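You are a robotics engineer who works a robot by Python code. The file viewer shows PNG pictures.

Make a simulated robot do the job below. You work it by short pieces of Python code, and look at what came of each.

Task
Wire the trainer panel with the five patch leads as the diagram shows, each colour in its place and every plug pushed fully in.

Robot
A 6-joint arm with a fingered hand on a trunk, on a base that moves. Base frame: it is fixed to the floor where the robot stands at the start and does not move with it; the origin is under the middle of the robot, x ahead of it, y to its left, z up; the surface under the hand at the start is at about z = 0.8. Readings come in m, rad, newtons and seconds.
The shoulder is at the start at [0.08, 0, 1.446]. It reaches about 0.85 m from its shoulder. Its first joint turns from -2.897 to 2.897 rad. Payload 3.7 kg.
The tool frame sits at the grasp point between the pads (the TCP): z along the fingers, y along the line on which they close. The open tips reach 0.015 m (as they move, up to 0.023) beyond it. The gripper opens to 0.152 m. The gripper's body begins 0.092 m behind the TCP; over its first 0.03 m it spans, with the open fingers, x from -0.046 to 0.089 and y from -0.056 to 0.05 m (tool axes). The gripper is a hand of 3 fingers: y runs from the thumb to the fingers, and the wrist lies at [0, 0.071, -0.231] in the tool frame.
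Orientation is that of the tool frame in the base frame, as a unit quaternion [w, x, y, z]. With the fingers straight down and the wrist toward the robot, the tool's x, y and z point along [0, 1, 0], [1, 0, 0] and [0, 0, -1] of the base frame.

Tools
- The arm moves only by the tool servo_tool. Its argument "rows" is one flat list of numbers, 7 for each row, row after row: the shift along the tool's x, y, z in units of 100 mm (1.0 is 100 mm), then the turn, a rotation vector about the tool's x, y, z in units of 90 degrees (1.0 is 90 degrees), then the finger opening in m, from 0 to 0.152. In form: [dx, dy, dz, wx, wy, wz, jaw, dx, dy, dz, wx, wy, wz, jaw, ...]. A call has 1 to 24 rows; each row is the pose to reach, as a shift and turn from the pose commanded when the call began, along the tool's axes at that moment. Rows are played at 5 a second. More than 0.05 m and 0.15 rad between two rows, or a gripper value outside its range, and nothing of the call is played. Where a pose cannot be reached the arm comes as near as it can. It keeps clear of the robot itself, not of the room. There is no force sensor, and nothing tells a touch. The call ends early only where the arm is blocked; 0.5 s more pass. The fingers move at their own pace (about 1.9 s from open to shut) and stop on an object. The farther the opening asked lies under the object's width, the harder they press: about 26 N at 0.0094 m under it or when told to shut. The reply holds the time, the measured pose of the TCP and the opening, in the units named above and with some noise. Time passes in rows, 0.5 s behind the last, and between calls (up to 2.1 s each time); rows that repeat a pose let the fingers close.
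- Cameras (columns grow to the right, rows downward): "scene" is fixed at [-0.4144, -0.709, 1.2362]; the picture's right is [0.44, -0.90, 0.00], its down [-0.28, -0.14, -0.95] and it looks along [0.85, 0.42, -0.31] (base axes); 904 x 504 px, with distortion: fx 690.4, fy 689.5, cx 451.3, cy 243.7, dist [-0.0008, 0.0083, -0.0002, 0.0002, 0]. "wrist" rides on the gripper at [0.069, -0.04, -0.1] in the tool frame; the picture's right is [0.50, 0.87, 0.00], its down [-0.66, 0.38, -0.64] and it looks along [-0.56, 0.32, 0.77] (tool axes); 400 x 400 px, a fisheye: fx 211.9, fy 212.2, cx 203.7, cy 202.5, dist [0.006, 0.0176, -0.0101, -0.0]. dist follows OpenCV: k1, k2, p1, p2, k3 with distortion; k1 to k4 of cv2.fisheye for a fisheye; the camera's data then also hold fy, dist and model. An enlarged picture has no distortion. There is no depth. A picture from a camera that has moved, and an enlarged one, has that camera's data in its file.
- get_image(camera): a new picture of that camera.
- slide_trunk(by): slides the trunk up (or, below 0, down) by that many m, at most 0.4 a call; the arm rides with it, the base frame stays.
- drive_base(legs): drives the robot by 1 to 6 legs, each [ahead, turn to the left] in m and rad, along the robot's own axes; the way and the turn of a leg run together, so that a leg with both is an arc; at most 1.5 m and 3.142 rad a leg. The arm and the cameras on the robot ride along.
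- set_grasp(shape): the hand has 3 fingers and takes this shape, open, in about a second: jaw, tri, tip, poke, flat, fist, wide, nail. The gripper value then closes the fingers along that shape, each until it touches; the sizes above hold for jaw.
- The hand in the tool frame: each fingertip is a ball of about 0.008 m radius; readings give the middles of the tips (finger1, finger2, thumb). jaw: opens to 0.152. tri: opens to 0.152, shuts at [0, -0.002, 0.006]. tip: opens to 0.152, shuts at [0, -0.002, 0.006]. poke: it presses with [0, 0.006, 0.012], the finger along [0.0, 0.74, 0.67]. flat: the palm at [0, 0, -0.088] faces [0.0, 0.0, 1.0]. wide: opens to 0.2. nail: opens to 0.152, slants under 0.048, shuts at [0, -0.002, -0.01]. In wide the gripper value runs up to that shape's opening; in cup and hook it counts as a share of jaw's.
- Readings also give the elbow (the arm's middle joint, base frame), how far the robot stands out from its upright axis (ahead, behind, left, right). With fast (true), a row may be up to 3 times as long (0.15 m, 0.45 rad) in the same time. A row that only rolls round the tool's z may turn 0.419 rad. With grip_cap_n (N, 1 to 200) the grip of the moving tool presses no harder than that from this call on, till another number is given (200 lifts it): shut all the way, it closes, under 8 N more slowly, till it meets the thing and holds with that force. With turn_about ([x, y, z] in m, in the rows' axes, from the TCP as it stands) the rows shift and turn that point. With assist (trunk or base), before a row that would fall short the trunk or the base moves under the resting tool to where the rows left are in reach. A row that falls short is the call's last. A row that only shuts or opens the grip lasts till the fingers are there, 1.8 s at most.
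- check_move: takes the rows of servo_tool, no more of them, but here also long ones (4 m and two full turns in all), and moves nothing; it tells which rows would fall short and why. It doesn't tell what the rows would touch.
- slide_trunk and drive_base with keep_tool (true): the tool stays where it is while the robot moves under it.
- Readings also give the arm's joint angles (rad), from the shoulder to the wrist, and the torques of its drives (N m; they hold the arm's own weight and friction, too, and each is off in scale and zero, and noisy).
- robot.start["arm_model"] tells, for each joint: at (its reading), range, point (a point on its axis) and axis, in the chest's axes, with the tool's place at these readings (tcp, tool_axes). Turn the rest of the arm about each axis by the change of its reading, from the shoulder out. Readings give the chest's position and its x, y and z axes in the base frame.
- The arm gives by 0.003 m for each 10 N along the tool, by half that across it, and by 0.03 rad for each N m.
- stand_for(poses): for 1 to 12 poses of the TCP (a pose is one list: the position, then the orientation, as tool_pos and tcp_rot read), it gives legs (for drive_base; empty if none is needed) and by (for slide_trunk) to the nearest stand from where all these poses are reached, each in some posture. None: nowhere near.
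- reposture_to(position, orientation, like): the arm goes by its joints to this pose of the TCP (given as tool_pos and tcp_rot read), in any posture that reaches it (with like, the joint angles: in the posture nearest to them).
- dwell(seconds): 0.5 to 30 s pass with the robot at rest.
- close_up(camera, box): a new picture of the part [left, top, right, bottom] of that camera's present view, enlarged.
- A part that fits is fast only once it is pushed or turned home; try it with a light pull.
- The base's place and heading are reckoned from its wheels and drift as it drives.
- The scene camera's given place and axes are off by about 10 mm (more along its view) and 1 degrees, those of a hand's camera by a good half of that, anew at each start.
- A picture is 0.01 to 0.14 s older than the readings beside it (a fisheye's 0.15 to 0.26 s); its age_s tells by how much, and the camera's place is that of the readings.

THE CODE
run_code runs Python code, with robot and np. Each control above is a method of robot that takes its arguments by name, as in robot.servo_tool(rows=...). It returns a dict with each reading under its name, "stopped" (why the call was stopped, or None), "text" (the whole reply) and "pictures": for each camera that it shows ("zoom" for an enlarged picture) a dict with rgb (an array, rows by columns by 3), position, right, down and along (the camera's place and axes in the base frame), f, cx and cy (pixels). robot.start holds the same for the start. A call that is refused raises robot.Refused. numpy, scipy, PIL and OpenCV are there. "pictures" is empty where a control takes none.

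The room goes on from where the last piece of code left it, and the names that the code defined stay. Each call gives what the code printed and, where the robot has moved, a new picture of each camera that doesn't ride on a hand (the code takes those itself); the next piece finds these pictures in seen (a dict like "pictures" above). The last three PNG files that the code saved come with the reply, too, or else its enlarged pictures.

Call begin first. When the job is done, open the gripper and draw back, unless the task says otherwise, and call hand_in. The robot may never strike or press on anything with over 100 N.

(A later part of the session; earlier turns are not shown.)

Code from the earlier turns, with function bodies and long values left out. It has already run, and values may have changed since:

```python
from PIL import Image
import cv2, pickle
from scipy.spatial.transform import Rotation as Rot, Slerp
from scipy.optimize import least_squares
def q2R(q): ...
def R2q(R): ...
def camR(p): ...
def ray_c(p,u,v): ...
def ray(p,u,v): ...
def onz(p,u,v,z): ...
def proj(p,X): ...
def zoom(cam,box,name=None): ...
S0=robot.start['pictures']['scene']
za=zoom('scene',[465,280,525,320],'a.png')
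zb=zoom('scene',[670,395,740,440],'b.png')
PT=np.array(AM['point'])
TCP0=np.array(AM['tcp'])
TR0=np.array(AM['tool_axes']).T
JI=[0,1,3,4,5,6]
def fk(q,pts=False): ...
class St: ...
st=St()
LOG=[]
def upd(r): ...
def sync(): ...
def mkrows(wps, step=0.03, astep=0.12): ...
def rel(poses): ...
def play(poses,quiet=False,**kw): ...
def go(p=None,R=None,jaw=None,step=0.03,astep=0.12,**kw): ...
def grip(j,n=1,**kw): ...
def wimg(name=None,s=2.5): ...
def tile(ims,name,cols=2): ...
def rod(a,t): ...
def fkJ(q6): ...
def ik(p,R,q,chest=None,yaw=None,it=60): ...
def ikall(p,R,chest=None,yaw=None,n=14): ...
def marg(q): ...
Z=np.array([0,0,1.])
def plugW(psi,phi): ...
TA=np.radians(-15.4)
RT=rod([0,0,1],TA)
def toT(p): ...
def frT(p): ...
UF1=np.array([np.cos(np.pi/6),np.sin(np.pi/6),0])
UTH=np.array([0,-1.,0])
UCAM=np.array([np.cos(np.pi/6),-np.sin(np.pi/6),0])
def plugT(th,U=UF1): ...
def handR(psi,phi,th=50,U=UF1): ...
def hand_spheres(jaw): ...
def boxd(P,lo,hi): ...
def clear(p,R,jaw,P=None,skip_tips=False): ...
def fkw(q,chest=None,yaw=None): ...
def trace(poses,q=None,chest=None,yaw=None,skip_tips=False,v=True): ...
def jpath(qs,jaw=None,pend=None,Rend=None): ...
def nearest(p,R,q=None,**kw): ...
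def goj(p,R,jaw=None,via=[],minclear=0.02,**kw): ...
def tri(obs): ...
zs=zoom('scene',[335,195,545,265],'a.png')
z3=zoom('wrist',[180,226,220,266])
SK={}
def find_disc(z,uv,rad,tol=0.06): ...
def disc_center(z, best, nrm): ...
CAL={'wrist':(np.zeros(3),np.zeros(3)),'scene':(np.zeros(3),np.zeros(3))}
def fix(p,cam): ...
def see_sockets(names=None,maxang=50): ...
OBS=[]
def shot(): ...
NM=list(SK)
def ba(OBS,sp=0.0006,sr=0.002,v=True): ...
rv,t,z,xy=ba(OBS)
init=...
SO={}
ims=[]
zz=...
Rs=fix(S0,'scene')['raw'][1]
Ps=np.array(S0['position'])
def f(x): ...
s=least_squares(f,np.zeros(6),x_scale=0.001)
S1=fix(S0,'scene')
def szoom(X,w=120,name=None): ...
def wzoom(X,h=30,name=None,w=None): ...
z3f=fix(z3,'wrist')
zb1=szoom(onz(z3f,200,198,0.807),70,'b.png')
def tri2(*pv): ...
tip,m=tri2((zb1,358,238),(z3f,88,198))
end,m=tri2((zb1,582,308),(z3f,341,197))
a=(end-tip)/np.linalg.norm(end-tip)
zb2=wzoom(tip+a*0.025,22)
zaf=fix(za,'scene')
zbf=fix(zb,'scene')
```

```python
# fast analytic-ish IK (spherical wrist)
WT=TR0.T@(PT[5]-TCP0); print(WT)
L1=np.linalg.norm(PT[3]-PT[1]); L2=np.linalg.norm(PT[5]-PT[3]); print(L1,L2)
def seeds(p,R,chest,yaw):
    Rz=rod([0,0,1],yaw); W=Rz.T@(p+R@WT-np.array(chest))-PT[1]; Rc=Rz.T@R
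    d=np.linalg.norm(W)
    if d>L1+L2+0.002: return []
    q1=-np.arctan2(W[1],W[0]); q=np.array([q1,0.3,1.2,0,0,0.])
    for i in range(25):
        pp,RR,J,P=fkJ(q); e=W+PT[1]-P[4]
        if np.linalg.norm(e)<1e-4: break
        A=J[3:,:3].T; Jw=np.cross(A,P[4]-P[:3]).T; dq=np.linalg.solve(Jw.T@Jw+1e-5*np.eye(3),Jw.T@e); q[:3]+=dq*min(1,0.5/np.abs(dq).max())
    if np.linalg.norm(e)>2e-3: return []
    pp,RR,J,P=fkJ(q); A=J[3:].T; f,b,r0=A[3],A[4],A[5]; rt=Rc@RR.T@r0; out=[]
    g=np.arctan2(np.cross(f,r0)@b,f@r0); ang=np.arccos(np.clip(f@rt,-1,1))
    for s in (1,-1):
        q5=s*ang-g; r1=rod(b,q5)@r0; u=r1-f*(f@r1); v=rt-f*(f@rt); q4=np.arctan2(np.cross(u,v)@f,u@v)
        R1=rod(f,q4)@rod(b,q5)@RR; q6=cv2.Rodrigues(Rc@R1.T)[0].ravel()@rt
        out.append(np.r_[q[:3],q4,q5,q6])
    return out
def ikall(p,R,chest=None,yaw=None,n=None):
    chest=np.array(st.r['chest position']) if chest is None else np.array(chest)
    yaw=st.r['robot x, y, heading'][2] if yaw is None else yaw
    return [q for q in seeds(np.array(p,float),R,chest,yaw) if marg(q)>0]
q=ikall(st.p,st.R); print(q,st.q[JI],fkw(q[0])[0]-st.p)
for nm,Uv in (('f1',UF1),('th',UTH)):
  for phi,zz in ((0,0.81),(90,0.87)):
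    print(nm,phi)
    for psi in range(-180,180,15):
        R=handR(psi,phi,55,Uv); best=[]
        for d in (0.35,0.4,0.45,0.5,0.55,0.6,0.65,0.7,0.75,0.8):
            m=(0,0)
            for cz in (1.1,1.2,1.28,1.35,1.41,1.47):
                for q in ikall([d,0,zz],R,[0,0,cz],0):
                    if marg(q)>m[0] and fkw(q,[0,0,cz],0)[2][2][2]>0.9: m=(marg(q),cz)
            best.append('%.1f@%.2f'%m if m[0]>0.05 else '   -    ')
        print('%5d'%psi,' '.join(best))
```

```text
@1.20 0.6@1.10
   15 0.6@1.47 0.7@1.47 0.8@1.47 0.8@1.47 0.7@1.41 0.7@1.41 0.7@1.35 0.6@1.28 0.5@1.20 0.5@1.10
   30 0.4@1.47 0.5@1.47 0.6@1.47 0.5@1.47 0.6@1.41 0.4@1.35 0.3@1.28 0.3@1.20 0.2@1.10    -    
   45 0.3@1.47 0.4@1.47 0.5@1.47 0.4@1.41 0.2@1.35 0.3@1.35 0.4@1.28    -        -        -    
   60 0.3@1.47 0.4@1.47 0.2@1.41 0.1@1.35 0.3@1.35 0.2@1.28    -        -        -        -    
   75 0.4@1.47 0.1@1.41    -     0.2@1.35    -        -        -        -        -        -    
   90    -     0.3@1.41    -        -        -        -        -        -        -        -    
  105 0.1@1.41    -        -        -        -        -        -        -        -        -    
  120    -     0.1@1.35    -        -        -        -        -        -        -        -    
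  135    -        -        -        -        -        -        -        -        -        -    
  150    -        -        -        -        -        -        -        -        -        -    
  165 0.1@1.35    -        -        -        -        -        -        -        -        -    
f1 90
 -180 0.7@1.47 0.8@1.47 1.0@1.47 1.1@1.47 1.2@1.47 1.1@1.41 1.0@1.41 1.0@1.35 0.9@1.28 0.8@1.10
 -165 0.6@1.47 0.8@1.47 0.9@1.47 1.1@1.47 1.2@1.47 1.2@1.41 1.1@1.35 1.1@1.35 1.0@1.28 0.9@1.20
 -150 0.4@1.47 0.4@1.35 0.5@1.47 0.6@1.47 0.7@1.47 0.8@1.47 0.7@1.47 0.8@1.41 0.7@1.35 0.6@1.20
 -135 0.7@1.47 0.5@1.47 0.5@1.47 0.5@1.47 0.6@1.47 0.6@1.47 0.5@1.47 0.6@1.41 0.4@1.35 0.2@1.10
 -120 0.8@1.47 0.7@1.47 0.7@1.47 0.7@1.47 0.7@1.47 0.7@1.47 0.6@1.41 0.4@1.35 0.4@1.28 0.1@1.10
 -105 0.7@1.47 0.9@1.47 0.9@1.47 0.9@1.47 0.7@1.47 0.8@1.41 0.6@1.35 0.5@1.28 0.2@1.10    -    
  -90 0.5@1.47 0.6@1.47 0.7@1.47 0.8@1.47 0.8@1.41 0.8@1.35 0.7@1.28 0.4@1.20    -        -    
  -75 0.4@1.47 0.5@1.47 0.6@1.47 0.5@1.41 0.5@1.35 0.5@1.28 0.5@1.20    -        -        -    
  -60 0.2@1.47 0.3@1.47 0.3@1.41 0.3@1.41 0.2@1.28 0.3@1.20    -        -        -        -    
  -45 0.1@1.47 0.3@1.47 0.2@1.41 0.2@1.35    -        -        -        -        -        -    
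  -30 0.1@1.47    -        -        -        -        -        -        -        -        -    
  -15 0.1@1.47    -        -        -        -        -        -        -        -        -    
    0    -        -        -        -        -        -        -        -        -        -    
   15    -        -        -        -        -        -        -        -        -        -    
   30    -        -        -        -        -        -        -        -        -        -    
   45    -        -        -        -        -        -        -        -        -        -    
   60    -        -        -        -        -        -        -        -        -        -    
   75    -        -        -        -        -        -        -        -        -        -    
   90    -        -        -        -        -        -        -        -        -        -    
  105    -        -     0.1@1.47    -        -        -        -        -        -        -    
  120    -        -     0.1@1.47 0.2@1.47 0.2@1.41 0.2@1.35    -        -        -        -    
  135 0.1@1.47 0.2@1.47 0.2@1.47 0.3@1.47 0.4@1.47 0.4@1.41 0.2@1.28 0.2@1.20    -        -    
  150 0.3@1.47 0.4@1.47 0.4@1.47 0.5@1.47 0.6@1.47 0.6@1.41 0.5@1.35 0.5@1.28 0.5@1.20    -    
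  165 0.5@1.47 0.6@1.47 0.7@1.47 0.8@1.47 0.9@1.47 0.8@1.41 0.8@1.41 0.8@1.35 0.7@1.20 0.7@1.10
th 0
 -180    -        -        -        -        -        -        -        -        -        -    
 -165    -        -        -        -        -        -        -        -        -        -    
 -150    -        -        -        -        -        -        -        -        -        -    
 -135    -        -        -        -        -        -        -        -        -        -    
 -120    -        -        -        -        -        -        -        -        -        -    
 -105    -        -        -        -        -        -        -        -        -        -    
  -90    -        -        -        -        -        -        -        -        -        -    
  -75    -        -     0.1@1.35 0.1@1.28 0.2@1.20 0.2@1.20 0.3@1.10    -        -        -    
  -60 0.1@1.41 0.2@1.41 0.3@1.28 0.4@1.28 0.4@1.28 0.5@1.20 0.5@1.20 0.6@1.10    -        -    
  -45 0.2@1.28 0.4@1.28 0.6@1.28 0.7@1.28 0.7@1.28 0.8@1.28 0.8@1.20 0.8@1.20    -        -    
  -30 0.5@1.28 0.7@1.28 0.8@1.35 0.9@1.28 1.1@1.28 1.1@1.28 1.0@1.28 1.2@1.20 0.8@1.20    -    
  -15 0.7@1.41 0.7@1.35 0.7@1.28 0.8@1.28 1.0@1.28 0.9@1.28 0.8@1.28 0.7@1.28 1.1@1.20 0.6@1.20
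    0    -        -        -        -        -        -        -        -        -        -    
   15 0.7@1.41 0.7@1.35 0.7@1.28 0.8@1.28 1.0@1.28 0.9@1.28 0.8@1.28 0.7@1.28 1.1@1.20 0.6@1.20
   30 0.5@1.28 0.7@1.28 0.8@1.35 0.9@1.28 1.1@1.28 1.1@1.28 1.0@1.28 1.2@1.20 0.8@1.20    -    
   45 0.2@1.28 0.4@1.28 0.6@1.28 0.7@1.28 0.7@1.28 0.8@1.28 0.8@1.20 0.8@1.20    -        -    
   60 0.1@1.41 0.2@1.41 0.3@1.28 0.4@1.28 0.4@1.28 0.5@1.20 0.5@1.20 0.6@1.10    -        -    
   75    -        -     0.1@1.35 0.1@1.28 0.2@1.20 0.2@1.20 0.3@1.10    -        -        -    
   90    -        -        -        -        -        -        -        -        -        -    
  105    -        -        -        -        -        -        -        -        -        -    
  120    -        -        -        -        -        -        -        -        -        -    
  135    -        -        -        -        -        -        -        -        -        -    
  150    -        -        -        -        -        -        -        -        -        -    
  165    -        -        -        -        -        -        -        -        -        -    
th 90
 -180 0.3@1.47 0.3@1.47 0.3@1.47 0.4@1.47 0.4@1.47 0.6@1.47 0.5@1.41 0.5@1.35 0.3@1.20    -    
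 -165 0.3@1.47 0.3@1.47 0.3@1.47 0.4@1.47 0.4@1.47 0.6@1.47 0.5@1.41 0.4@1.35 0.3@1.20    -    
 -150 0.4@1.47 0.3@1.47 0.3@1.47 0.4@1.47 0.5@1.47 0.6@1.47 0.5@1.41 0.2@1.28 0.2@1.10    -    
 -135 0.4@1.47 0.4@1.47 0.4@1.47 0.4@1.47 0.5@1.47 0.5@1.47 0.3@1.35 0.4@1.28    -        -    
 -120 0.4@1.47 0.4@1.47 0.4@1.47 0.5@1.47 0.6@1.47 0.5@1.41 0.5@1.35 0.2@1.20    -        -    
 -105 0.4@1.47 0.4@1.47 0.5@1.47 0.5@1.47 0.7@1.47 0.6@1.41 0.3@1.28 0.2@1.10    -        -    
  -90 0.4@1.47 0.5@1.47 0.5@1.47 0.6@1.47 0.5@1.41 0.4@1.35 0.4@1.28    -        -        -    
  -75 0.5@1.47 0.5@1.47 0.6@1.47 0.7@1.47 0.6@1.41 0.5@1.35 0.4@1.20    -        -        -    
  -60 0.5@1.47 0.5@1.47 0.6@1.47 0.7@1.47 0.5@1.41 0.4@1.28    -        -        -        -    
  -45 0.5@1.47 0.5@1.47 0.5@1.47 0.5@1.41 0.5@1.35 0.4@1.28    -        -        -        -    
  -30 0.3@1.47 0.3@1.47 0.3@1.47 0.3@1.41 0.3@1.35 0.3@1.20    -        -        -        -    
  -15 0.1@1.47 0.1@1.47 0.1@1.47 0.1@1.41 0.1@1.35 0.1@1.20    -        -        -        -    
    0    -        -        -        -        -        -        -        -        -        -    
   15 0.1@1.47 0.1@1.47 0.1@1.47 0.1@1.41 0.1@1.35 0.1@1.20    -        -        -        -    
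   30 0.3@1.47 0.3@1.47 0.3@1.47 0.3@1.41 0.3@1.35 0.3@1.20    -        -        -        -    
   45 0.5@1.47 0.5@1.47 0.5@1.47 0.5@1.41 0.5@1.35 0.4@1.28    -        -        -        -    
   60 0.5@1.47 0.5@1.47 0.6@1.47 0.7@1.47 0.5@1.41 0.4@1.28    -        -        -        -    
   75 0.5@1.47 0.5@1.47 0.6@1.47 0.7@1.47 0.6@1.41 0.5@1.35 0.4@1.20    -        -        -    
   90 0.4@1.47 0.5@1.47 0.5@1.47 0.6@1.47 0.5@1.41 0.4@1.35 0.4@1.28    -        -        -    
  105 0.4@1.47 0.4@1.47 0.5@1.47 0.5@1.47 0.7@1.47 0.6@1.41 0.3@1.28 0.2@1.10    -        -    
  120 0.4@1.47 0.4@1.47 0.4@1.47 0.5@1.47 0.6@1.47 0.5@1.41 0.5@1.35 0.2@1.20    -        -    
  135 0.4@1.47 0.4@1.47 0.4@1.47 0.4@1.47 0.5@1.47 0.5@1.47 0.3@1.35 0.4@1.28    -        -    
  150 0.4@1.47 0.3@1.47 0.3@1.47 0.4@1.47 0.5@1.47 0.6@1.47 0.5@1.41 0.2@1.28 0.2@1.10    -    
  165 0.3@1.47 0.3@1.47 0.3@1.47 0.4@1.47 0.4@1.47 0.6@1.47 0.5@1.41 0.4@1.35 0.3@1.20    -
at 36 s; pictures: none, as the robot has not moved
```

```python
ZT=0.7995; PW=0.012; PIN=0.0147; PL=0.0268; SR=0.009; RR_=0.0018
# plug frame: origin at pin tip, x = pin direction (body at negative x), z = 'up' face
def sdf(P,pin=False):
    c=np.array([-(PIN+PL/2),0,0]); d=np.abs(P-c)-(np.array([PL/2,PW/2,PW/2])-RR_)
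    b=np.linalg.norm(np.maximum(d,0),axis=-1)+np.minimum(d.max(-1),0)-RR_
    s=(-P[...,0]-PIN-PL); rho=np.hypot(P[...,1],P[...,2])
    cone=np.maximum(rho-(0.0039-0.0013*np.clip(s/SR,0,1)),np.maximum(-s-0.002,s-SR))
    return np.minimum(b,cone)
def cmask(rgb,col):
    h=cv2.cvtColor(cv2.GaussianBlur(rgb,(0,0),0.7),cv2.COLOR_RGB2HSV).astype(int); H,S,V=h[...,0],h[...,1],h[...,2]
    fing=(H>=78)&(H<=98)&(S>55)
    m={'blue':(H>100)&(H<125)&(S>95),'yellow':(H>17)&(H<34)&(S>130),'red':((H<8)|(H>170))&(S>110),'green':(H>48)&(H<76)&(S>100),'black':(V<52)&(S<70)}[col]
    return m,fing
def contour_rays(z,col,T,R,far=0.004):
    m,fing=cmask(z['rgb'],col); m=cv2.morphologyEx(m.astype(np.uint8),cv2.MORPH_OPEN,np.ones((3,3),np.uint8))
    cs,_=cv2.findContours(m,cv2.RETR_EXTERNAL,cv2.CHAIN_APPROX_NONE); cs=[c[:,0] for c in cs if len(c)>40]
    if not cs: return None
    c=np.vstack(cs); fd=cv2.dilate(cv2.morphologyEx(fing.astype(np.uint8),cv2.MORPH_OPEN,np.ones((4,4),np.uint8)),np.ones((13,13),np.uint8))
    Hh,Ww=m.shape; ok=(fd[c[:,1],c[:,0]]==0)&(c[:,0]>1)&(c[:,1]>1)&(c[:,0]<Ww-2)&(c[:,1]<Hh-2); c=c[ok]
    c=c[::max(1,len(c)//250)].astype(float)
    D=np.c_[(c[:,0]-z['cx'])/z['f'],(c[:,1]-z['cy'])/z['f'],np.ones(len(c))]@camR(z).T; D/=np.linalg.norm(D,axis=1,keepdims=True)
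    return c,np.array(z['position']),D
TS=np.linspace(-0.026,0.026,105)
def raydist(o,D,T,R):
    c=T-R[:,0]*0.031; t=D@(c-o); P=(o+D[:,None,:]*(t[:,None]+TS)[...,None]-T)@R; S=sdf(P); i=S.argmin(1); k=np.arange(len(D))
    return S[k,i],P[k,i,0]
def fit_plug(views,col,T,R,table=False,pts=[],prior=(0.003,0.15),v=True):
    T0,R0=T.copy(),R.copy()
    def pose(x):
        if table: Rn=rod(Z,x[2])@R0; c=T0-R0[:,0]*0.028+np.r_[x[:2],0]
        else: Rn=R0@Rot.from_rotvec(x[3:]).as_matrix(); c=T0-R0[:,0]*0.028+x[:3]
        return c+Rn[:,0]*0.028,Rn
    x=np.zeros(3 if table else 6); CR=[contour_rays(z,col,T,R) for z in views]
    for far,fs in ((0.012,0.002),(0.004,0.0006),(0.0012,0.0002)):
        T,R=pose(x); use=[]
        for z,cr in zip(views,CR):
            if cr is None: continue
            c,o,D=cr; s,px=raydist(o,D,T,R); k=(np.abs(s)<far)&(px>-(PIN+PL+SR*0.8)); use.append((o,D[k],0.5*np.linalg.norm(T-o)/z['f']))
        def f(x):
            T,R=pose(x); res=[(raydist(o,D,T,R)[0]+e) for o,D,e in use if len(D)]
            for z,u,v_ in pts:
                o,d=ray(z,u,v_); res+=[np.cross(T-o,d)]*25
            pr=x/np.r_[[prior[0]]*(2 if table else 3),[prior[1]]*(1 if table else 3)]*0.0003
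            return np.concatenate(res+[pr])
        s=least_squares(f,x,loss='soft_l1',f_scale=fs,x_scale=np.r_[[0.001]*(2 if table else 3),[0.05]*(1 if table else 3)],diff_step=None,max_nfev=30); x=s.x
    T,R=pose(x)
    if v: print('fit n',[len(u[1]) for u in use],'rms mm %.2f'%(np.sqrt(np.mean(s.fun**2))*1000),'tip(T)',toT(T),'psi_t %.1f'%np.degrees(np.arctan2(*toT(R[:,0])[1::-1])),'a',R[:,0])
    return T,R
def overlay(z,T=None,R=None,marks=[],s=None):
    s=(2 if z['rgb'].shape[1]<500 else 1) if s is None else s
    im=cv2.resize(z['rgb'],None,fx=s,fy=s,interpolation=cv2.INTER_CUBIC).copy()
    P=lambda X:tuple(int(round(v)) for v in ((proj(z,X)+0.5)*s-0.5))
    if T is not None:
        sp=np.array([[np.cos(a)*np.cos(b),np.sin(a)*np.cos(b),np.sin(b)] for a in np.linspace(0,6.28,12) for b in np.linspace(-1.57,1.57,7)])
        body=np.vstack([np.array([-(PIN+PL/2)+i*(PL/2-RR_),j*(PW/2-RR_),k*(PW/2-RR_)])+sp*RR_ for i in(-1,1) for j in(-1,1) for k in(-1,1)])
        ci=np.array([[0,np.cos(a),np.sin(a)] for a in np.linspace(0,6.28,16)])
        pin=np.vstack([ci*0.0019+[-PIN,0,0],ci*0.0019+[-0.0018,0,0],ci*0.0009]); sr=np.vstack([ci*0.0039+[-PIN-PL,0,0],ci*0.0026+[-PIN-PL-SR,0,0]])
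        for S in (body,pin,sr): cv2.polylines(im,[cv2.convexHull(np.array([P(T+R@x) for x in S]))],True,(255,0,255),1,cv2.LINE_AA)
    for X in marks: cv2.drawMarker(im,P(X),(0,255,0),cv2.MARKER_CROSS,12,1)
    return im
def lying(tipT,psi_t): return frT([tipT[0],tipT[1],ZT+PW/2]),plugW(psi_t+np.degrees(TA),0)
T,R=lying([0.57,-0.23],-88)
zz=szoom(T-R[:,0]*0.025,70); T,R=fit_plug([zz],'blue',T,R,table=True); Image.fromarray(overlay(zz,T,R)).save('a.png')
TH=52; GS=0.0345; GN=0.0025
def gpose(T,R,j,U=UF1,th=None,up=0,gs=None):
    Rh=R@plugT(TH if th is None else th,U).T; r=max(j,0.015)/2+0.008
    G=T-R[:,0]*(GS if gs is None else gs)+R[:,2]*(GN+up); return G-Rh@(-0.5*r*U+0.006*Z),Rh,j
PANEL=[[0.62,-0.175,0.7],[0.775,0.255,0.843]]
for cz in (1.45,1.4,1.35,1.3):
    p,Rh,j=gpose(T,R,0.03); print(cz,ikall(p,Rh,[0,0,cz],0),ikall(SK['COIL']+[0,0,0.04],handR(-130,90,TH),[0,0,cz],0),ikall(SK['OUTY']+[0,0,0.04],handR(-130,90,TH),[0,0,cz],0))
```

```text
fit n [144] rms mm 0.28 tip(T) [ 0.5682 -0.2309  0.8055] psi_t -89.6 a [-0.2589 -0.9659  0.    ]
1.45 [] [] []
1.4 [array([ 0.409 ,  0.5412,  0.626 ,  2.499 ,  0.5628, -0.5064]), array([ 0.409 ,  0.5412,  0.626 , -0.6428, -0.563 ,  2.6353])] [] [array([ 0.5496,  0.7469,  0.435 , -1.767 ,  0.7034, -1.0659]), array([ 0.5496,  0.7469,  0.435 ,  1.3745, -0.7036,  2.0757])]
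1.35 [array([ 0.409 ,  0.4398,  1.0131,  2.6833,  0.8077, -0.7423]), array([ 0.409 ,  0.4398,  1.0131, -0.4584, -0.8079,  2.3994])] [] [array([ 0.5496,  0.6227,  0.8849, -2.091 ,  0.82  , -0.6223]), array([ 0.5496,  0.6227,  0.8849,  1.0505, -0.8202,  2.5193])]
1.3 [array([ 0.409 ,  0.4126,  1.2502, -0.39  , -0.9995,  2.2895])] [] [array([ 0.5496,  0.6032,  1.1116, -2.2342,  0.9362, -0.3988]), array([ 0.5496,  0.6032,  1.1116,  0.9072, -0.9364,  2.7428])]
at 36 s; pictures: a.png
```

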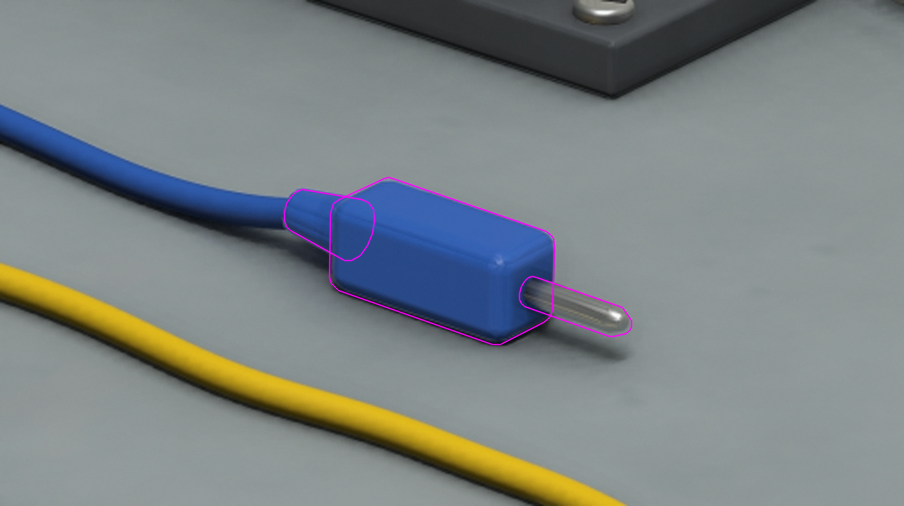

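```python
PIN=0.0142; PL=0.0262; RR_=0.002; GS=0.0335
WC=[0.0,np.zeros(3)]   # reported frame -> world: yaw, shift
def wR(): return rod(Z,WC[0])
def upd(r):
    st.r=r; R=wR(); st.mp=R@np.array(r['tool_pos'])+WC[1]; st.mR=R@q2R(r['tcp_rot']); st.q=np.array(r['joint angles'])
    st.chest=R@np.array(r['chest position'])+WC[1]; st.yaw=r['robot x, y, heading'][2]+WC[0]; st.tips=np.array(r['fingertips'])
    st.base=R@np.r_[r['robot x, y, heading'][:2],0]+WC[1]
    LOG.append({k:v for k,v in r.items() if k not in('pictures','text')}); return r
upd(st.r)
def fix(p,cam):
    q=dict(p); R=camR(p); u_,_,vt=np.linalg.svd(R); R=u_@vt; rv,t=CAL[cam]; P=np.array(p['position'])
    if cam=='wrist': R=wR()@R; P=wR()@P+WC[1]
    q['position']=P+R@t; R2=R@Rot.from_rotvec(rv).as_matrix()
    q['right'],q['down'],q['along']=R2.T; q['raw']=(P,R); return q
_ik=ik
def ik(p,R,q,chest=None,yaw=None,it=60): return _ik(p,R,q,st.chest if chest is None else chest,st.yaw if yaw is None else yaw,it)
_ikall=ikall
def ikall(p,R,chest=None,yaw=None,n=None): return _ikall(p,R,st.chest if chest is None else chest,st.yaw if yaw is None else yaw)
_fkw=fkw
def fkw(q,chest=None,yaw=None): return _fkw(q,st.chest if chest is None else chest,st.yaw if yaw is None else yaw)
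def clear(p,R,jaw,P=None,skip_tips=False):
    C,r=hand_spheres(jaw); W=C@R.T+p; idx=np.arange(len(r))
    if skip_tips:
        m=np.ones(len(r),bool); m[[0,1,6,7,12,13]]=False; W=W[m]; r=r[m]; idx=idx[m]
    if P is not None:
        ex=np.array([P[2]+(P[4]-P[2])*t for t in (0,.33,.66)]); W=np.vstack([W,ex]); r=np.r_[r,0.075,0.06,0.055]; idx=np.r_[idx,30,31,32]
    T=W@RT
    D={'table':boxd(T,[0.39,-0.66,0.75],[0.96,0.40,ZT]),'panel':boxd(T,*PANEL),'wall':0.945-0.02*(T[:,1]+0.1)-T[:,0],'lwall':0.64-T[:,1]}
    e=np.array([-0.189,-0.982,0]); n=np.array([0.982,-0.189,0]); d=T-[0.691,-0.175,0.8]; L=np.stack([d@e,d@n,d[:,2]],1)
    db=boxd(L,[0,0,-0.1],[0.43,0.2,0.27]); pl=-(L[:,1]*0.864-L[:,2]*0.504)
    D['diagram']=np.maximum(db,pl)
    k=min(D,key=lambda k:(D[k]-r).min()); return round(float((D[k]-r).min()),4),k,int(idx[(D[k]-r).argmin()])
def after_base(r):
    upd(r); sync(); print('base(T)',toT(st.base),'yaw_t %.1f'%np.degrees(st.yaw-TA),'chest z',st.chest[2],'tcp(T)',toT(st.mp),'stopped',r['stopped'])
def trunk(z,keep=False): after_base(robot.slide_trunk(by=float(z-st.chest[2]),**({'keep_tool':True} if keep else {})))
def reloc(names=None,apply=True):
    o=see_sockets(names); A=[];B=[]
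    for n,x in o.items():
        d=x['R']@x['d']; A.append(x['pos']+d*(SK[n][2]-x['pos'][2])/d[2]); B.append(SK[n])
    A=np.array(A);B=np.array(B)
    if len(A)<2: print('too few',list(o)); return
    a=A-A.mean(0); b=B-B.mean(0); yaw=np.arctan2((a[:,0]*b[:,1]-a[:,1]*b[:,0]).sum(),(a*b).sum()); R=rod(Z,yaw); t=B.mean(0)-R@A.mean(0)
    print('reloc',list(o),'yaw %.2f'%np.degrees(yaw),'shift mm',(B.mean(0)-A.mean(0))*1000,'scale %.4f'%(np.linalg.norm(b)/np.linalg.norm(a)),'res',np.abs(A@R.T+t-B).max()*1000)
    if apply:
        WC[0]+=yaw; WC[1]=R@WC[1]+t; st.p=R@st.p+t; st.R=R@st.R; upd(st.r)
goj([0.5,-0.05,1.02],handR(-45,0,40,UCAM))
after_base(robot.drive_base(legs=[[0,TA],[0.16,0]]))
print(st.r['text'])
trunk(1.42)
goj(frT([0.68,0.0,0.97]),handR(-55,0,40,UCAM))
reloc(['S24','S0','POUT','INX','COIL','B0','RUN','FAULT'])
w=wimg('c.png')
```

```text
trace: err 0.0002 marg 0.05 dq 0.15 clear (0.0726, 'table', 6) qend [-0.12 -0.11  2.08  2.82  0.83 -0.32]
t 38.8 pos [ 0.5004 -0.0492  1.0205] err mm [0.4 0.8 0.5] deg [-0.1481  0.1215  0.0686] w 0.1513 q [-0.122 -0.101  2.08   2.813  0.838 -0.323]
base(T) [0.1618 0.0022 0.    ] yaw_t 0.4 chest z 1.447 tcp(T) [ 0.6587 -0.0455  1.022 ] stopped None
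time_s: 41.3
tool_pos: [0.623, -0.2188, 1.022]
tcp_rot: [0.089, 0.664, -0.664, 0.331]
width: 0.1513
shape: jaw
fingertips: [[0.0733, 0.0424, 0.0059], [-0.0732, 0.0416, 0.006], [0.001, -0.0844, 0.0057]]
joint angles: [-0.124, -0.099, 0.0, 2.082, 2.812, 0.841, -0.321]
joint torques: [-0.05, 5.98, -0.08, 4.79, -0.3, -0.75, -0.25]
elbow: [0.2364, -0.0611, 1.102]
trunk travel left (down, up): [-0.806, 0.034]
robot x, y, heading: [0.1566, -0.0409, -0.262]
stands out: [0.586, 0.268, 0.304, 0.304]
chest position: [0.1521, -0.0406, 1.447]
chest axes: [[0.9654, -0.2609, 0.0029], [0.2609, 0.9654, 0.0], [-0.0028, 0.0008, 1.0]]
base(T) [0.1619 0.0022 0.    ] yaw_t 0.4 chest z 1.4188 tcp(T) [ 0.6613 -0.0467  0.9958] stopped None
trace: err 0.0000 marg 0.08 dq 0.07 clear (0.0604, 'panel', 6) qend [-0.23 -0.07  1.95  2.76  0.76 -0.25]
t 43.3 pos [ 0.6557 -0.1812  0.9697] err mm [ 0.1151 -0.6218 -0.3   ] deg [-0.1257  0.0957 -0.2254] w 0.1513 q [-0.236 -0.065  1.948  2.747  0.757 -0.243]
reloc ['S0', 'POUT', 'INX', 'COIL', 'B0', 'RUN', 'FAULT'] yaw -0.09 shift mm [1.6053 0.0802 0.    ] scale 1.0042 res 0.8540689143977098
at 43 s; pictures: scene, c.png
```

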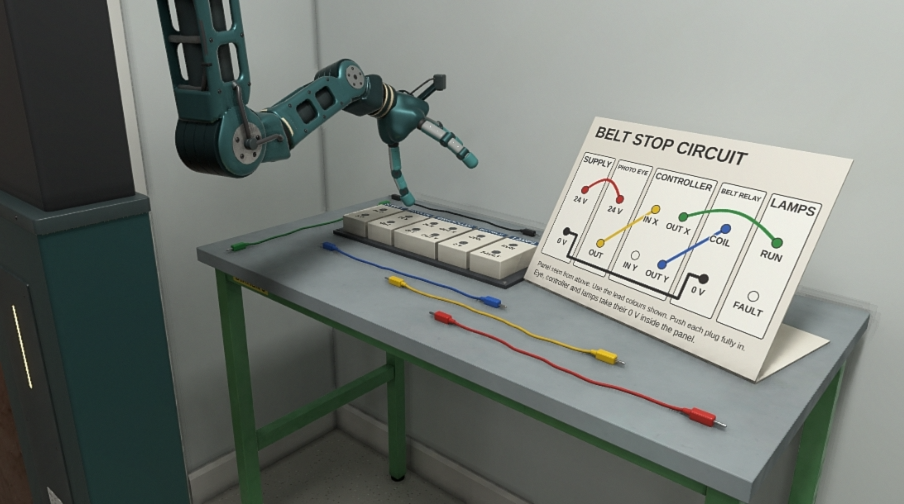

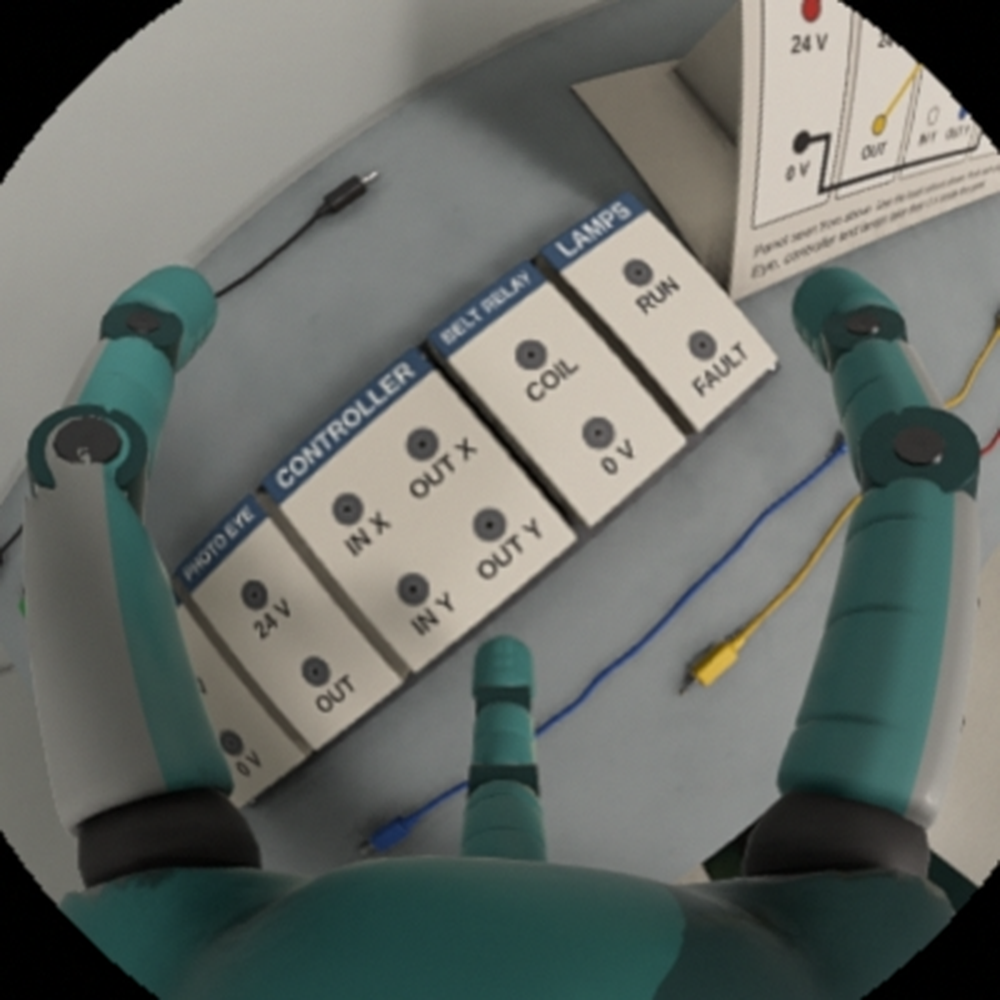

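```python
TAd=np.degrees(TA)
def interp(wps,step=0.03,astep=0.12):
    out=[wps[0]]
    for (p0,R0,_),(p,R,j) in zip(wps[:-1],wps[1:]):
        rv=Rot.from_matrix(R0.T@R).as_rotvec(); n=max(1,int(np.ceil(max(np.linalg.norm(p-p0)/step,np.linalg.norm(rv)/astep))))
        out+=[(p0+(p-p0)*k/n,R0@Rot.from_rotvec(rv*k/n).as_matrix(),j) for k in range(1,n+1)]
    return out
def ins_pose(sock,psi_t,h,U=UF1):
    p,R,j=gpose(SK[sock]+Z*h,plugW(psi_t+TAd,90),0.0,U); return p,R,0.0
Tb,Rb=fit_plug([zz],'blue',T,R,table=True)
for sock in ('COIL','OUTY'):
  for psi in (-90,-105,-120,-140):
    pre=gpose(Tb,Rb,0.03,up=0.05); g=gpose(Tb,Rb,0.03); lift=(g[0]+[0,0,0.12],g[1],0.0)
    path=interp([pre,g,lift,ins_pose(sock,psi,0.08),ins_pose(sock,psi,-0.014)])
    for q in ikall(*pre[:2]):
        print(sock,psi,np.round(q,2),end=' '); trace(path,q,skip_tips=True)
```

```text
fit n [145] rms mm 0.26 tip(T) [ 0.5688 -0.2302  0.8055] psi_t -88.6 a [-0.242  -0.9703  0.    ]
COIL -90 [ 0.17 -0.1   1.67  2.75  0.9  -0.85] trace: err 0.7140 marg 0.00 dq 0.14 clear (0.0055, 'panel', 15) qend [ 0.44 -0.01  2.54  2.86  0.96 -0.67]
COIL -90 [ 0.17 -0.1   1.67 -0.39 -0.9   2.29] trace: err 0.0196 marg 0.11 dq 0.42 clear (0.0055, 'panel', 15) qend [ 0.52  0.81  0.15  1.29 -1.21  1.67]
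COIL -105 [ 0.17 -0.1   1.67  2.75  0.9  -0.85] trace: err 0.6242 marg 0.00 dq 0.14 clear (-0.0111, 'diagram', 19) qend [ 0.46  0.07  2.23  2.86  0.96 -0.53]
COIL -105 [ 0.17 -0.1   1.67 -0.39 -0.9   2.29] trace: err 0.0001 marg 0.50 dq 0.17 clear (-0.0111, 'diagram', 19) qend [ 0.53  0.49  0.78  1.25 -1.1   2.05]
COIL -120 [ 0.17 -0.1   1.67  2.75  0.9  -0.85] trace: err 0.4905 marg 0.00 dq 0.14 clear (0.0033, 'diagram', 19) qend [ 0.47  0.08  1.98  2.86  0.96 -0.34]
COIL -120 [ 0.17 -0.1   1.67 -0.39 -0.9   2.29] trace: err 0.0000 marg 0.29 dq 0.14 clear (0.0033, 'diagram', 19) qend [ 0.5   0.28  1.12  1.17 -0.88  2.32]
COIL -140 [ 0.17 -0.1   1.67  2.75  0.9  -0.85] trace: err 0.3229 marg 0.00 dq 0.14 clear (0.0055, 'panel', 15) qend [ 0.4   0.03  1.76  2.86  0.76 -0.01]
COIL -140 [ 0.17 -0.1   1.67 -0.39 -0.9   2.29] trace: err 0.0502 marg 0.00 dq 0.14 clear (0.0055, 'panel', 15) qend [ 0.4   0.1   1.37  0.88 -0.52  2.77]
OUTY -90 [ 0.17 -0.1   1.67  2.75  0.9  -0.85] trace: err 0.6578 marg 0.00 dq 0.14 clear (0.0055, 'panel', 15) qend [ 0.35 -0.13  2.57  2.86  0.96 -0.63]
OUTY -90 [ 0.17 -0.1   1.67 -0.39 -0.9   2.29] trace: err 0.0000 marg 0.44 dq 0.14 clear (0.0055, 'panel', 15) qend [ 0.44  0.37  0.98  1.2  -1.28  2.08]
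OUTY -105 [ 0.17 -0.1   1.67  2.75  0.9  -0.85] trace: err 0.5642 marg 0.00 dq 0.14 clear (0.0055, 'panel', 15) qend [ 0.37 -0.09  2.32  2.86  0.96 -0.46]
OUTY -105 [ 0.17 -0.1   1.67 -0.39 -0.9   2.29] trace: err 0.0000 marg 0.37 dq 0.14 clear (0.0055, 'panel', 15) qend [ 0.43  0.19  1.25  1.17 -1.07  2.27]
OUTY -120 [ 0.17 -0.1   1.67  2.75  0.9  -0.85] trace: err 0.4351 marg 0.00 dq 0.14 clear (0.0055, 'panel', 15) qend [ 0.36 -0.1   2.1   2.86  0.96 -0.24]
OUTY -120 [ 0.17 -0.1   1.67 -0.39 -0.9   2.29] trace: err 0.0000 marg 0.15 dq 0.14 clear (0.0055, 'panel', 15) qend [ 0.39  0.04  1.45  1.07 -0.81  2.49]
OUTY -140 [ 0.17 -0.1   1.67  2.75  0.9  -0.85] trace: err 0.2608 marg 0.00 dq 0.14 clear (0.0055, 'panel', 15) qend [ 0.23 -0.15  1.84  2.86  0.6   0.14]
OUTY -140 [ 0.17 -0.1   1.67 -0.39 -0.9   2.29] trace: err 0.1197 marg 0.00 dq 0.14 clear (0.0055, 'panel', 15) qend [ 0.23 -0.11  1.61  0.62 -0.43  3.  ]
at 43 s; pictures: none, as the robot has not moved
```

```python
def goq(q1,p=None,R=None,jaw=None,via=[],minclear=0.015,**kw):
    ps=jpath(list(via)+[q1],jaw,p,R); me,mm,dj,w,q=trace(ps)
    if w[0]<minclear or me>0.004 or np.abs(q-q1).max()>0.1: print('not played'); return False
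    return play(ps,**kw)
def pickq(p,R,like): 
    S=ikall(p,R); return min(S,key=lambda s:np.abs(s-np.array(like)).sum()) if S else None
def tgo(wps,step=0.03,astep=0.12,minclear=0.003,skip_tips=False,**kw):
    ps=mkrows(wps,step,astep); me,mm,dj,w,q=trace(ps,skip_tips=skip_tips)
    if w[0]<minclear or me>0.003: print('not played'); return False
    return play(ps,**kw)
go(st.p+frT([-0.08,0,0.04]),jaw=0.03)
p,Rh,j=gpose(Tb,Rb,0.03,up=0.12); q1=pickq(p,Rh,[0.17,-0.1,1.67,-0.39,-0.9,2.29])
ok=goq(q1,p,Rh)
if ok:
    tgo([gpose(Tb,Rb,0.03,up=0.04)])
    w=fix(wimg('c.png'),'wrist'); zw=wzoom(Tb-Rb[:,0]*0.025,50,w=w); zs_=szoom(Tb-Rb[:,0]*0.025+Z*0.02,110)
    T1,R1=fit_plug([zw],'blue',Tb,Rb,table=True)
    Image.fromarray(overlay(zw,T1,R1)).save('a.png'); Image.fromarray(overlay(zs_,T1,R1,marks=[st.mp+st.mR@t for t in st.tips])).save('b.png')
```

```text
t 44.5 pos [ 0.5812 -0.16    1.0102] err mm [ 1.1753 -0.7454  0.2   ] deg [-0.076   0.0698 -0.0351] w 0.0981 q [-0.321 -0.26   2.286  2.702  0.92  -0.223]
trace: err 0.0002 marg 0.12 dq 0.17 clear (0.0802, 'panel', 12) qend [ 0.17 -0.1   1.94 -0.33 -1.15  2.18]
t 50.1 pos [ 0.4935 -0.3415  0.939 ] err mm [-1.229   1.1902 -1.7561] deg [ 0.0915 -0.1538 -0.0171] w 0.0292 q [ 0.169 -0.103  1.936 -0.326 -1.143  2.178]
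trace: err 0.0000 marg 0.70 dq 0.11 clear (0.0149, 'panel', 13) qend [ 0.17 -0.09  1.63 -0.4  -0.86  2.31]
t 51.1 pos [ 0.495  -0.3416  0.858 ] err mm [ 0.2708  1.0878 -2.7561] deg [ 0.0713 -0.0095 -0.083 ] w 0.0292 q [ 0.168 -0.093  1.614 -0.401 -0.853  2.311]
fit n [36] rms mm 0.43 tip(T) [ 0.5698 -0.2287  0.8055] psi_t -87.0 a [-0.214  -0.9768  0.    ]
at 51 s; pictures: scene, c.png, a.png, b.png
```

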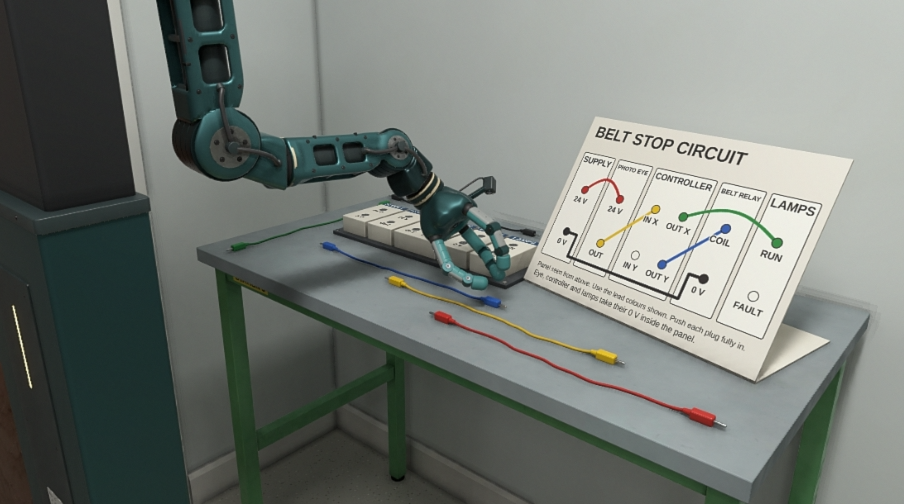

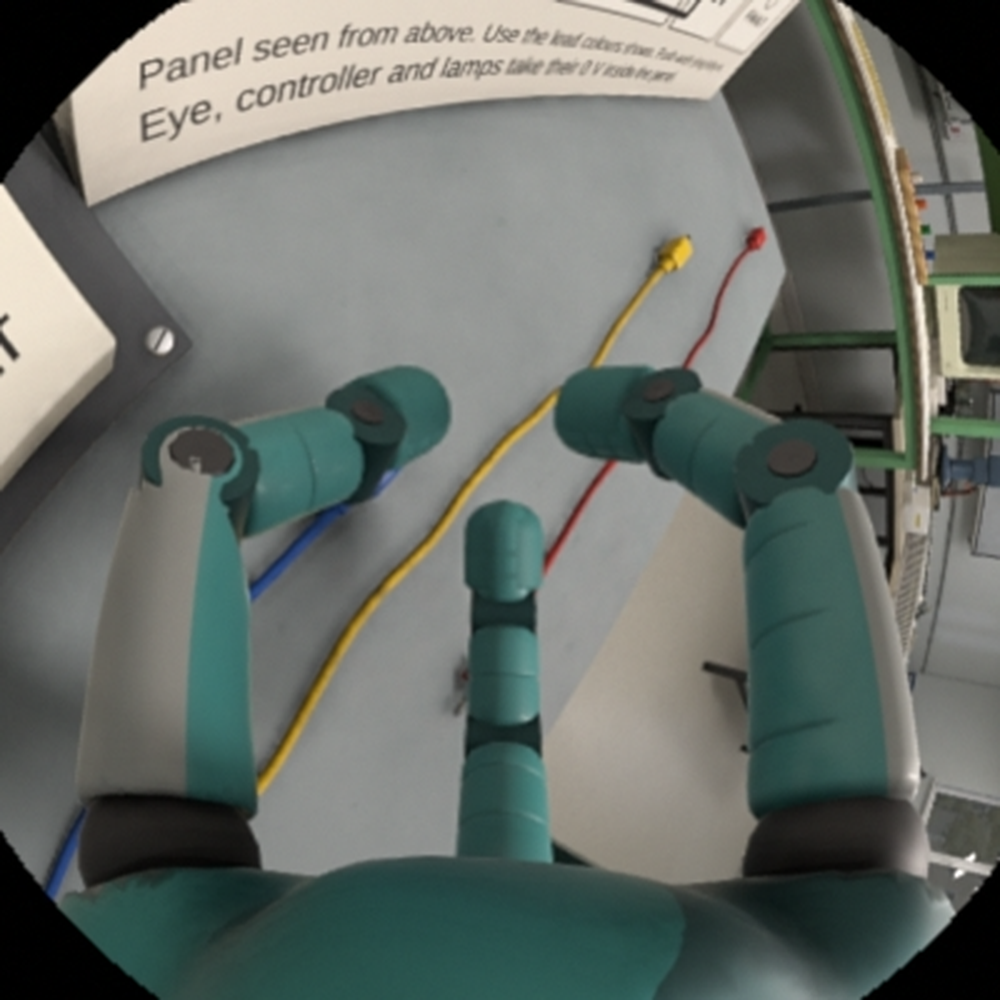

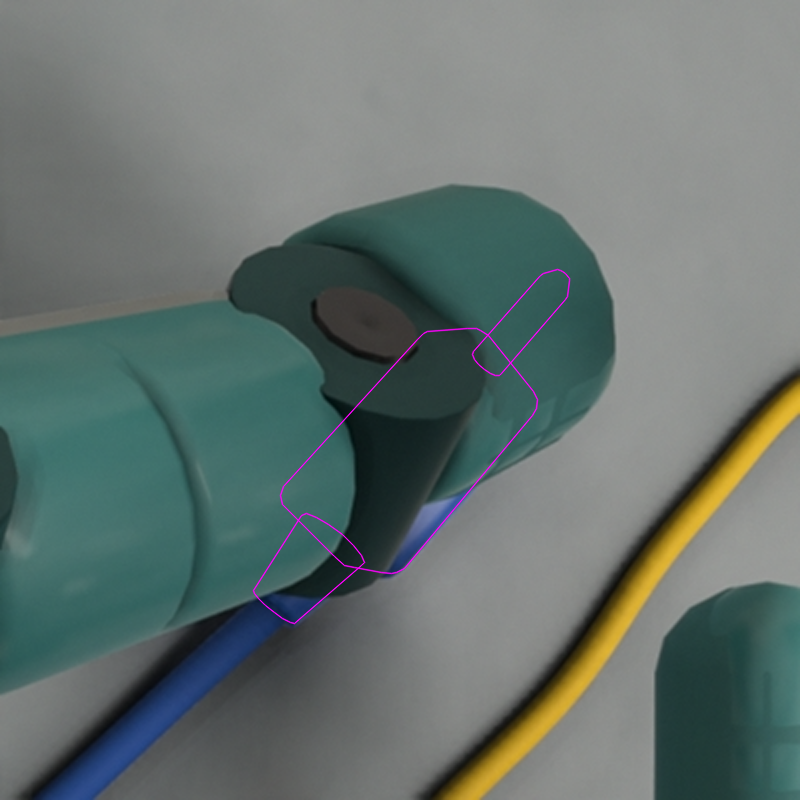

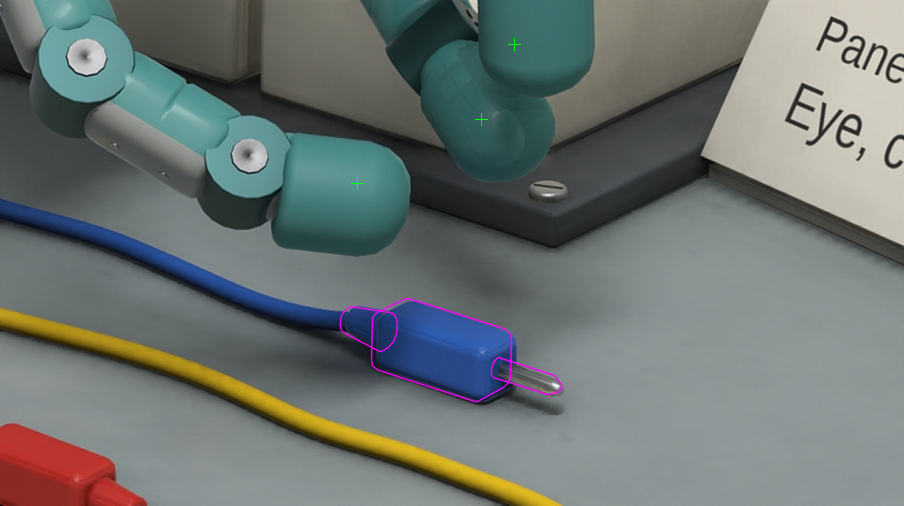

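```python
tgo([(st.p+frT([-0.02,0,0.12]),st.R,0.03)])
CAMP=np.array([0.069,-0.04,-0.1]); FD=[]
def tool_cam(z):  # raw camera pose in tool frame
    P,R=z['raw']; return st.mR.T@(P-st.mp),st.mR.T@R
for j in (0.152,0.11,0.07,0.035):
    grip(j,2,quiet=True); tips=[st.tips]
    for k in range(3): upd(robot.dwell(seconds=0.5)); tips.append(st.tips)
    tips=np.mean(tips,0); w=fix(wimg(),'wrist'); zs3=[]
    for k in range(3):
        zs3.append(wzoom(st.mp+st.mR@tips[k],30,w=w))
    sc=[szoom(st.mp+st.mR@tips[k],70) for k in range(3)]
    FD.append(dict(j=j,tips=tips,z=zs3,sc=sc,tc=tool_cam(zs3[0]),mp=st.mp.copy(),mR=st.mR.copy())); print(j,tips.ravel(),FD[-1]['tc'][0])
tile([overlay(z,marks=[d['mp']+d['mR']@t],s=1) for d in FD for z,t in zip(d['z'],d['tips'])],'a.png',cols=6)
```

```text
trace: err 0.0000 marg 0.44 dq 0.13 clear (0.0335, 'panel', 13) qend [ 0.18 -0.13  2.12 -0.3  -1.29  2.11]
t 52.6 pos [ 0.4745 -0.3369  0.9808] err mm [-1.0398  0.5094  0.0439] deg [ 0.2401 -0.3406  0.1304] w 0.0292 q [ 0.187 -0.136  2.126 -0.293 -1.285  2.108]
0.152 [ 0.0736  0.0416  0.0056 -0.0725  0.0421  0.0061  0.     -0.0843  0.0054] [ 0.0689 -0.0392 -0.098 ]
0.11 [ 0.0532  0.031   0.0071 -0.0542  0.0306  0.0072 -0.0004 -0.065   0.0064] [ 0.0689 -0.0392 -0.098 ]
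0.07 [ 0.0374  0.021   0.0061 -0.0372  0.0221  0.0063  0.0004 -0.0428  0.0055] [ 0.0688 -0.0391 -0.098 ]
0.035 [ 0.0225  0.0125  0.0063 -0.0215  0.0126  0.0059 -0.0005 -0.0258  0.0061] [ 0.0689 -0.0392 -0.098 ]
at 66 s; pictures: scene
```

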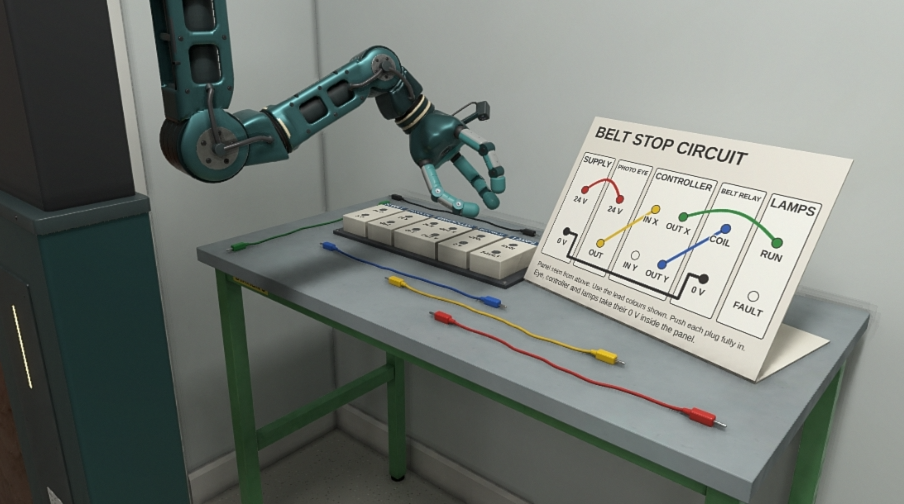

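```python
for ob in OBS:
    P,R=list(ob['o'].values())[0]['raw']; Rt=ob['mR'].T@R
    pf,Rf,_=_fkw(ob['q'][JI],ob['chest'],-0.001)
    print((ob['mR'].T@(P-ob['mp']))*1000,np.degrees(Rot.from_matrix(Rt).as_rotvec()),'fk-meas',(pf-ob['mp'])*1000,'cmd-meas',(ob['cp']-ob['mp'])*1000)
print(FD[0]['tc'][0]*1000,np.degrees(Rot.from_matrix(FD[0]['tc'][1]).as_rotvec()))
print(WC, st.r['tool_pos'], robot.get_image(camera='wrist')['pictures']['wrist']['position'])
for l in LOG[-16:]: print(l['tool_pos'],l['tcp_rot'],l['chest position'],l['joint angles'])
tile([overlay(z,marks=[d['mp']+d['mR']@t],s=1) for d in FD for z,t in zip(d['z'],d['tips'])],'a.png',cols=3)
```

```text
[  69.3184  -38.1227 -100.4266] [-36.1516 -20.8703  57.4279] fk-meas [ 0.0389 -1.4068 -0.7645] cmd-meas [-0.9 -1.  -0.1]
[ 68.6052 -39.7504 -99.7687] [-36.1814 -20.8057  57.5007] fk-meas [ 1.5674 -0.496  -0.3258] cmd-meas [ 0.1 -0.9 -0.2]
[  70.0403  -40.2984 -100.3426] [-36.3116 -20.9727  57.3649] fk-meas [ 1.6308 -1.2357 -0.714 ] cmd-meas [ 0.3 -1.3 -1.7]
[ 69.2315 -40.2344 -99.5322] [-36.2848 -20.9701  57.4186] fk-meas [ 1.2542  0.4989 -1.0424] cmd-meas [-0.2  1.   0.2]
[  69.841   -40.4952 -100.9577] [-36.3535 -20.8447  57.5719] fk-meas [ 1.4816 -1.1183  0.1443] cmd-meas [ 0.5  1.5 -0.5]
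[ 69.9913 -39.2348 -99.9054] [-36.2933 -21.0365  57.5245] fk-meas [ 0.1634 -0.5813  0.2775] cmd-meas [-2.1  0.1  0. ]
[  71.0607  -38.9787 -100.6497] [-36.3235 -21.0961  57.44  ] fk-meas [0.424  0.617  1.0948] cmd-meas [-0.5 -0.8 -0.5]
[ 68.8831 -39.1942 -97.9983] [-36.2081 -20.7759  57.4227]
[np.float64(-0.0015912640386852859), array([0.0019, 0.0011, 0.    ])] [0.4729, -0.3373, 0.9809] [ 0.5517 -0.3033  1.0732]
[0.473, -0.3373, 0.9809] [0.401, 0.719, -0.542, 0.171] [0.1566, -0.0428, 1.4188] [0.185, -0.136, 0.0, 2.124, -0.297, -1.286, 2.11]
[0.4729, -0.3373, 0.9809] [0.401, 0.719, -0.542, 0.171] [0.1566, -0.0428, 1.4188] [0.185, -0.136, 0.0, 2.124, -0.297, -1.286, 2.11]
[0.4729, -0.3373, 0.9809] [0.401, 0.719, -0.542, 0.171] [0.1566, -0.0428, 1.4188] [0.185, -0.136, 0.0, 2.124, -0.297, -1.286, 2.11]
[0.4729, -0.3373, 0.9809] [0.401, 0.719, -0.542, 0.171] [0.1566, -0.0428, 1.4188] [0.185, -0.136, 0.0, 2.124, -0.297, -1.286, 2.11]
[0.4729, -0.3373, 0.9809] [0.401, 0.719, -0.542, 0.171] [0.1566, -0.0428, 1.4188] [0.185, -0.136, 0.0, 2.124, -0.297, -1.286, 2.11]
[0.4729, -0.3373, 0.9809] [0.401, 0.719, -0.542, 0.171] [0.1566, -0.0428, 1.4188] [0.185, -0.136, 0.0, 2.124, -0.297, -1.286, 2.11]
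[0.473, -0.3373, 0.9809] [0.401, 0.719, -0.542, 0.171] [0.1566, -0.0428, 1.4188] [0.185, -0.136, 0.0, 2.124, -0.297, -1.286, 2.11]
[0.4729, -0.3373, 0.9809] [0.401, 0.719, -0.542, 0.171] [0.1566, -0.0428, 1.4188] [0.185, -0.136, 0.0, 2.124, -0.297, -1.286, 2.11]
[0.473, -0.3373, 0.9809] [0.401, 0.719, -0.542, 0.171] [0.1566, -0.0428, 1.4188] [0.185, -0.136, 0.0, 2.124, -0.297, -1.286, 2.11]
[0.473, -0.3373, 0.9809] [0.401, 0.719, -0.542, 0.171] [0.1566, -0.0428, 1.4188] [0.185, -0.136, 0.0, 2.124, -0.297, -1.286, 2.11]
[0.473, -0.3373, 0.9809] [0.401, 0.719, -0.542, 0.171] [0.1566, -0.0428, 1.4188] [0.185, -0.136, 0.0, 2.124, -0.297, -1.286, 2.11]
[0.473, -0.3373, 0.9809] [0.401, 0.719, -0.542, 0.171] [0.1566, -0.0428, 1.4188] [0.185, -0.136, 0.0, 2.124, -0.297, -1.286, 2.11]
[0.473, -0.3373, 0.9809] [0.401, 0.719, -0.542, 0.171] [0.1566, -0.0428, 1.4188] [0.185, -0.136, 0.0, 2.124, -0.297, -1.286, 2.11]
[0.473, -0.3373, 0.9809] [0.401, 0.719, -0.542, 0.171] [0.1566, -0.0428, 1.4188] [0.185, -0.136, 0.0, 2.124, -0.297, -1.286, 2.11]
[0.473, -0.3373, 0.9809] [0.401, 0.719, -0.542, 0.171] [0.1566, -0.0428, 1.4188] [0.185, -0.136, 0.0, 2.124, -0.297, -1.286, 2.11]
[0.4729, -0.3373, 0.9809] [0.401, 0.719, -0.542, 0.171] [0.1566, -0.0428, 1.4188] [0.185, -0.136, 0.0, 2.124, -0.297, -1.286, 2.11]
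at 66 s; pictures: a.png
```

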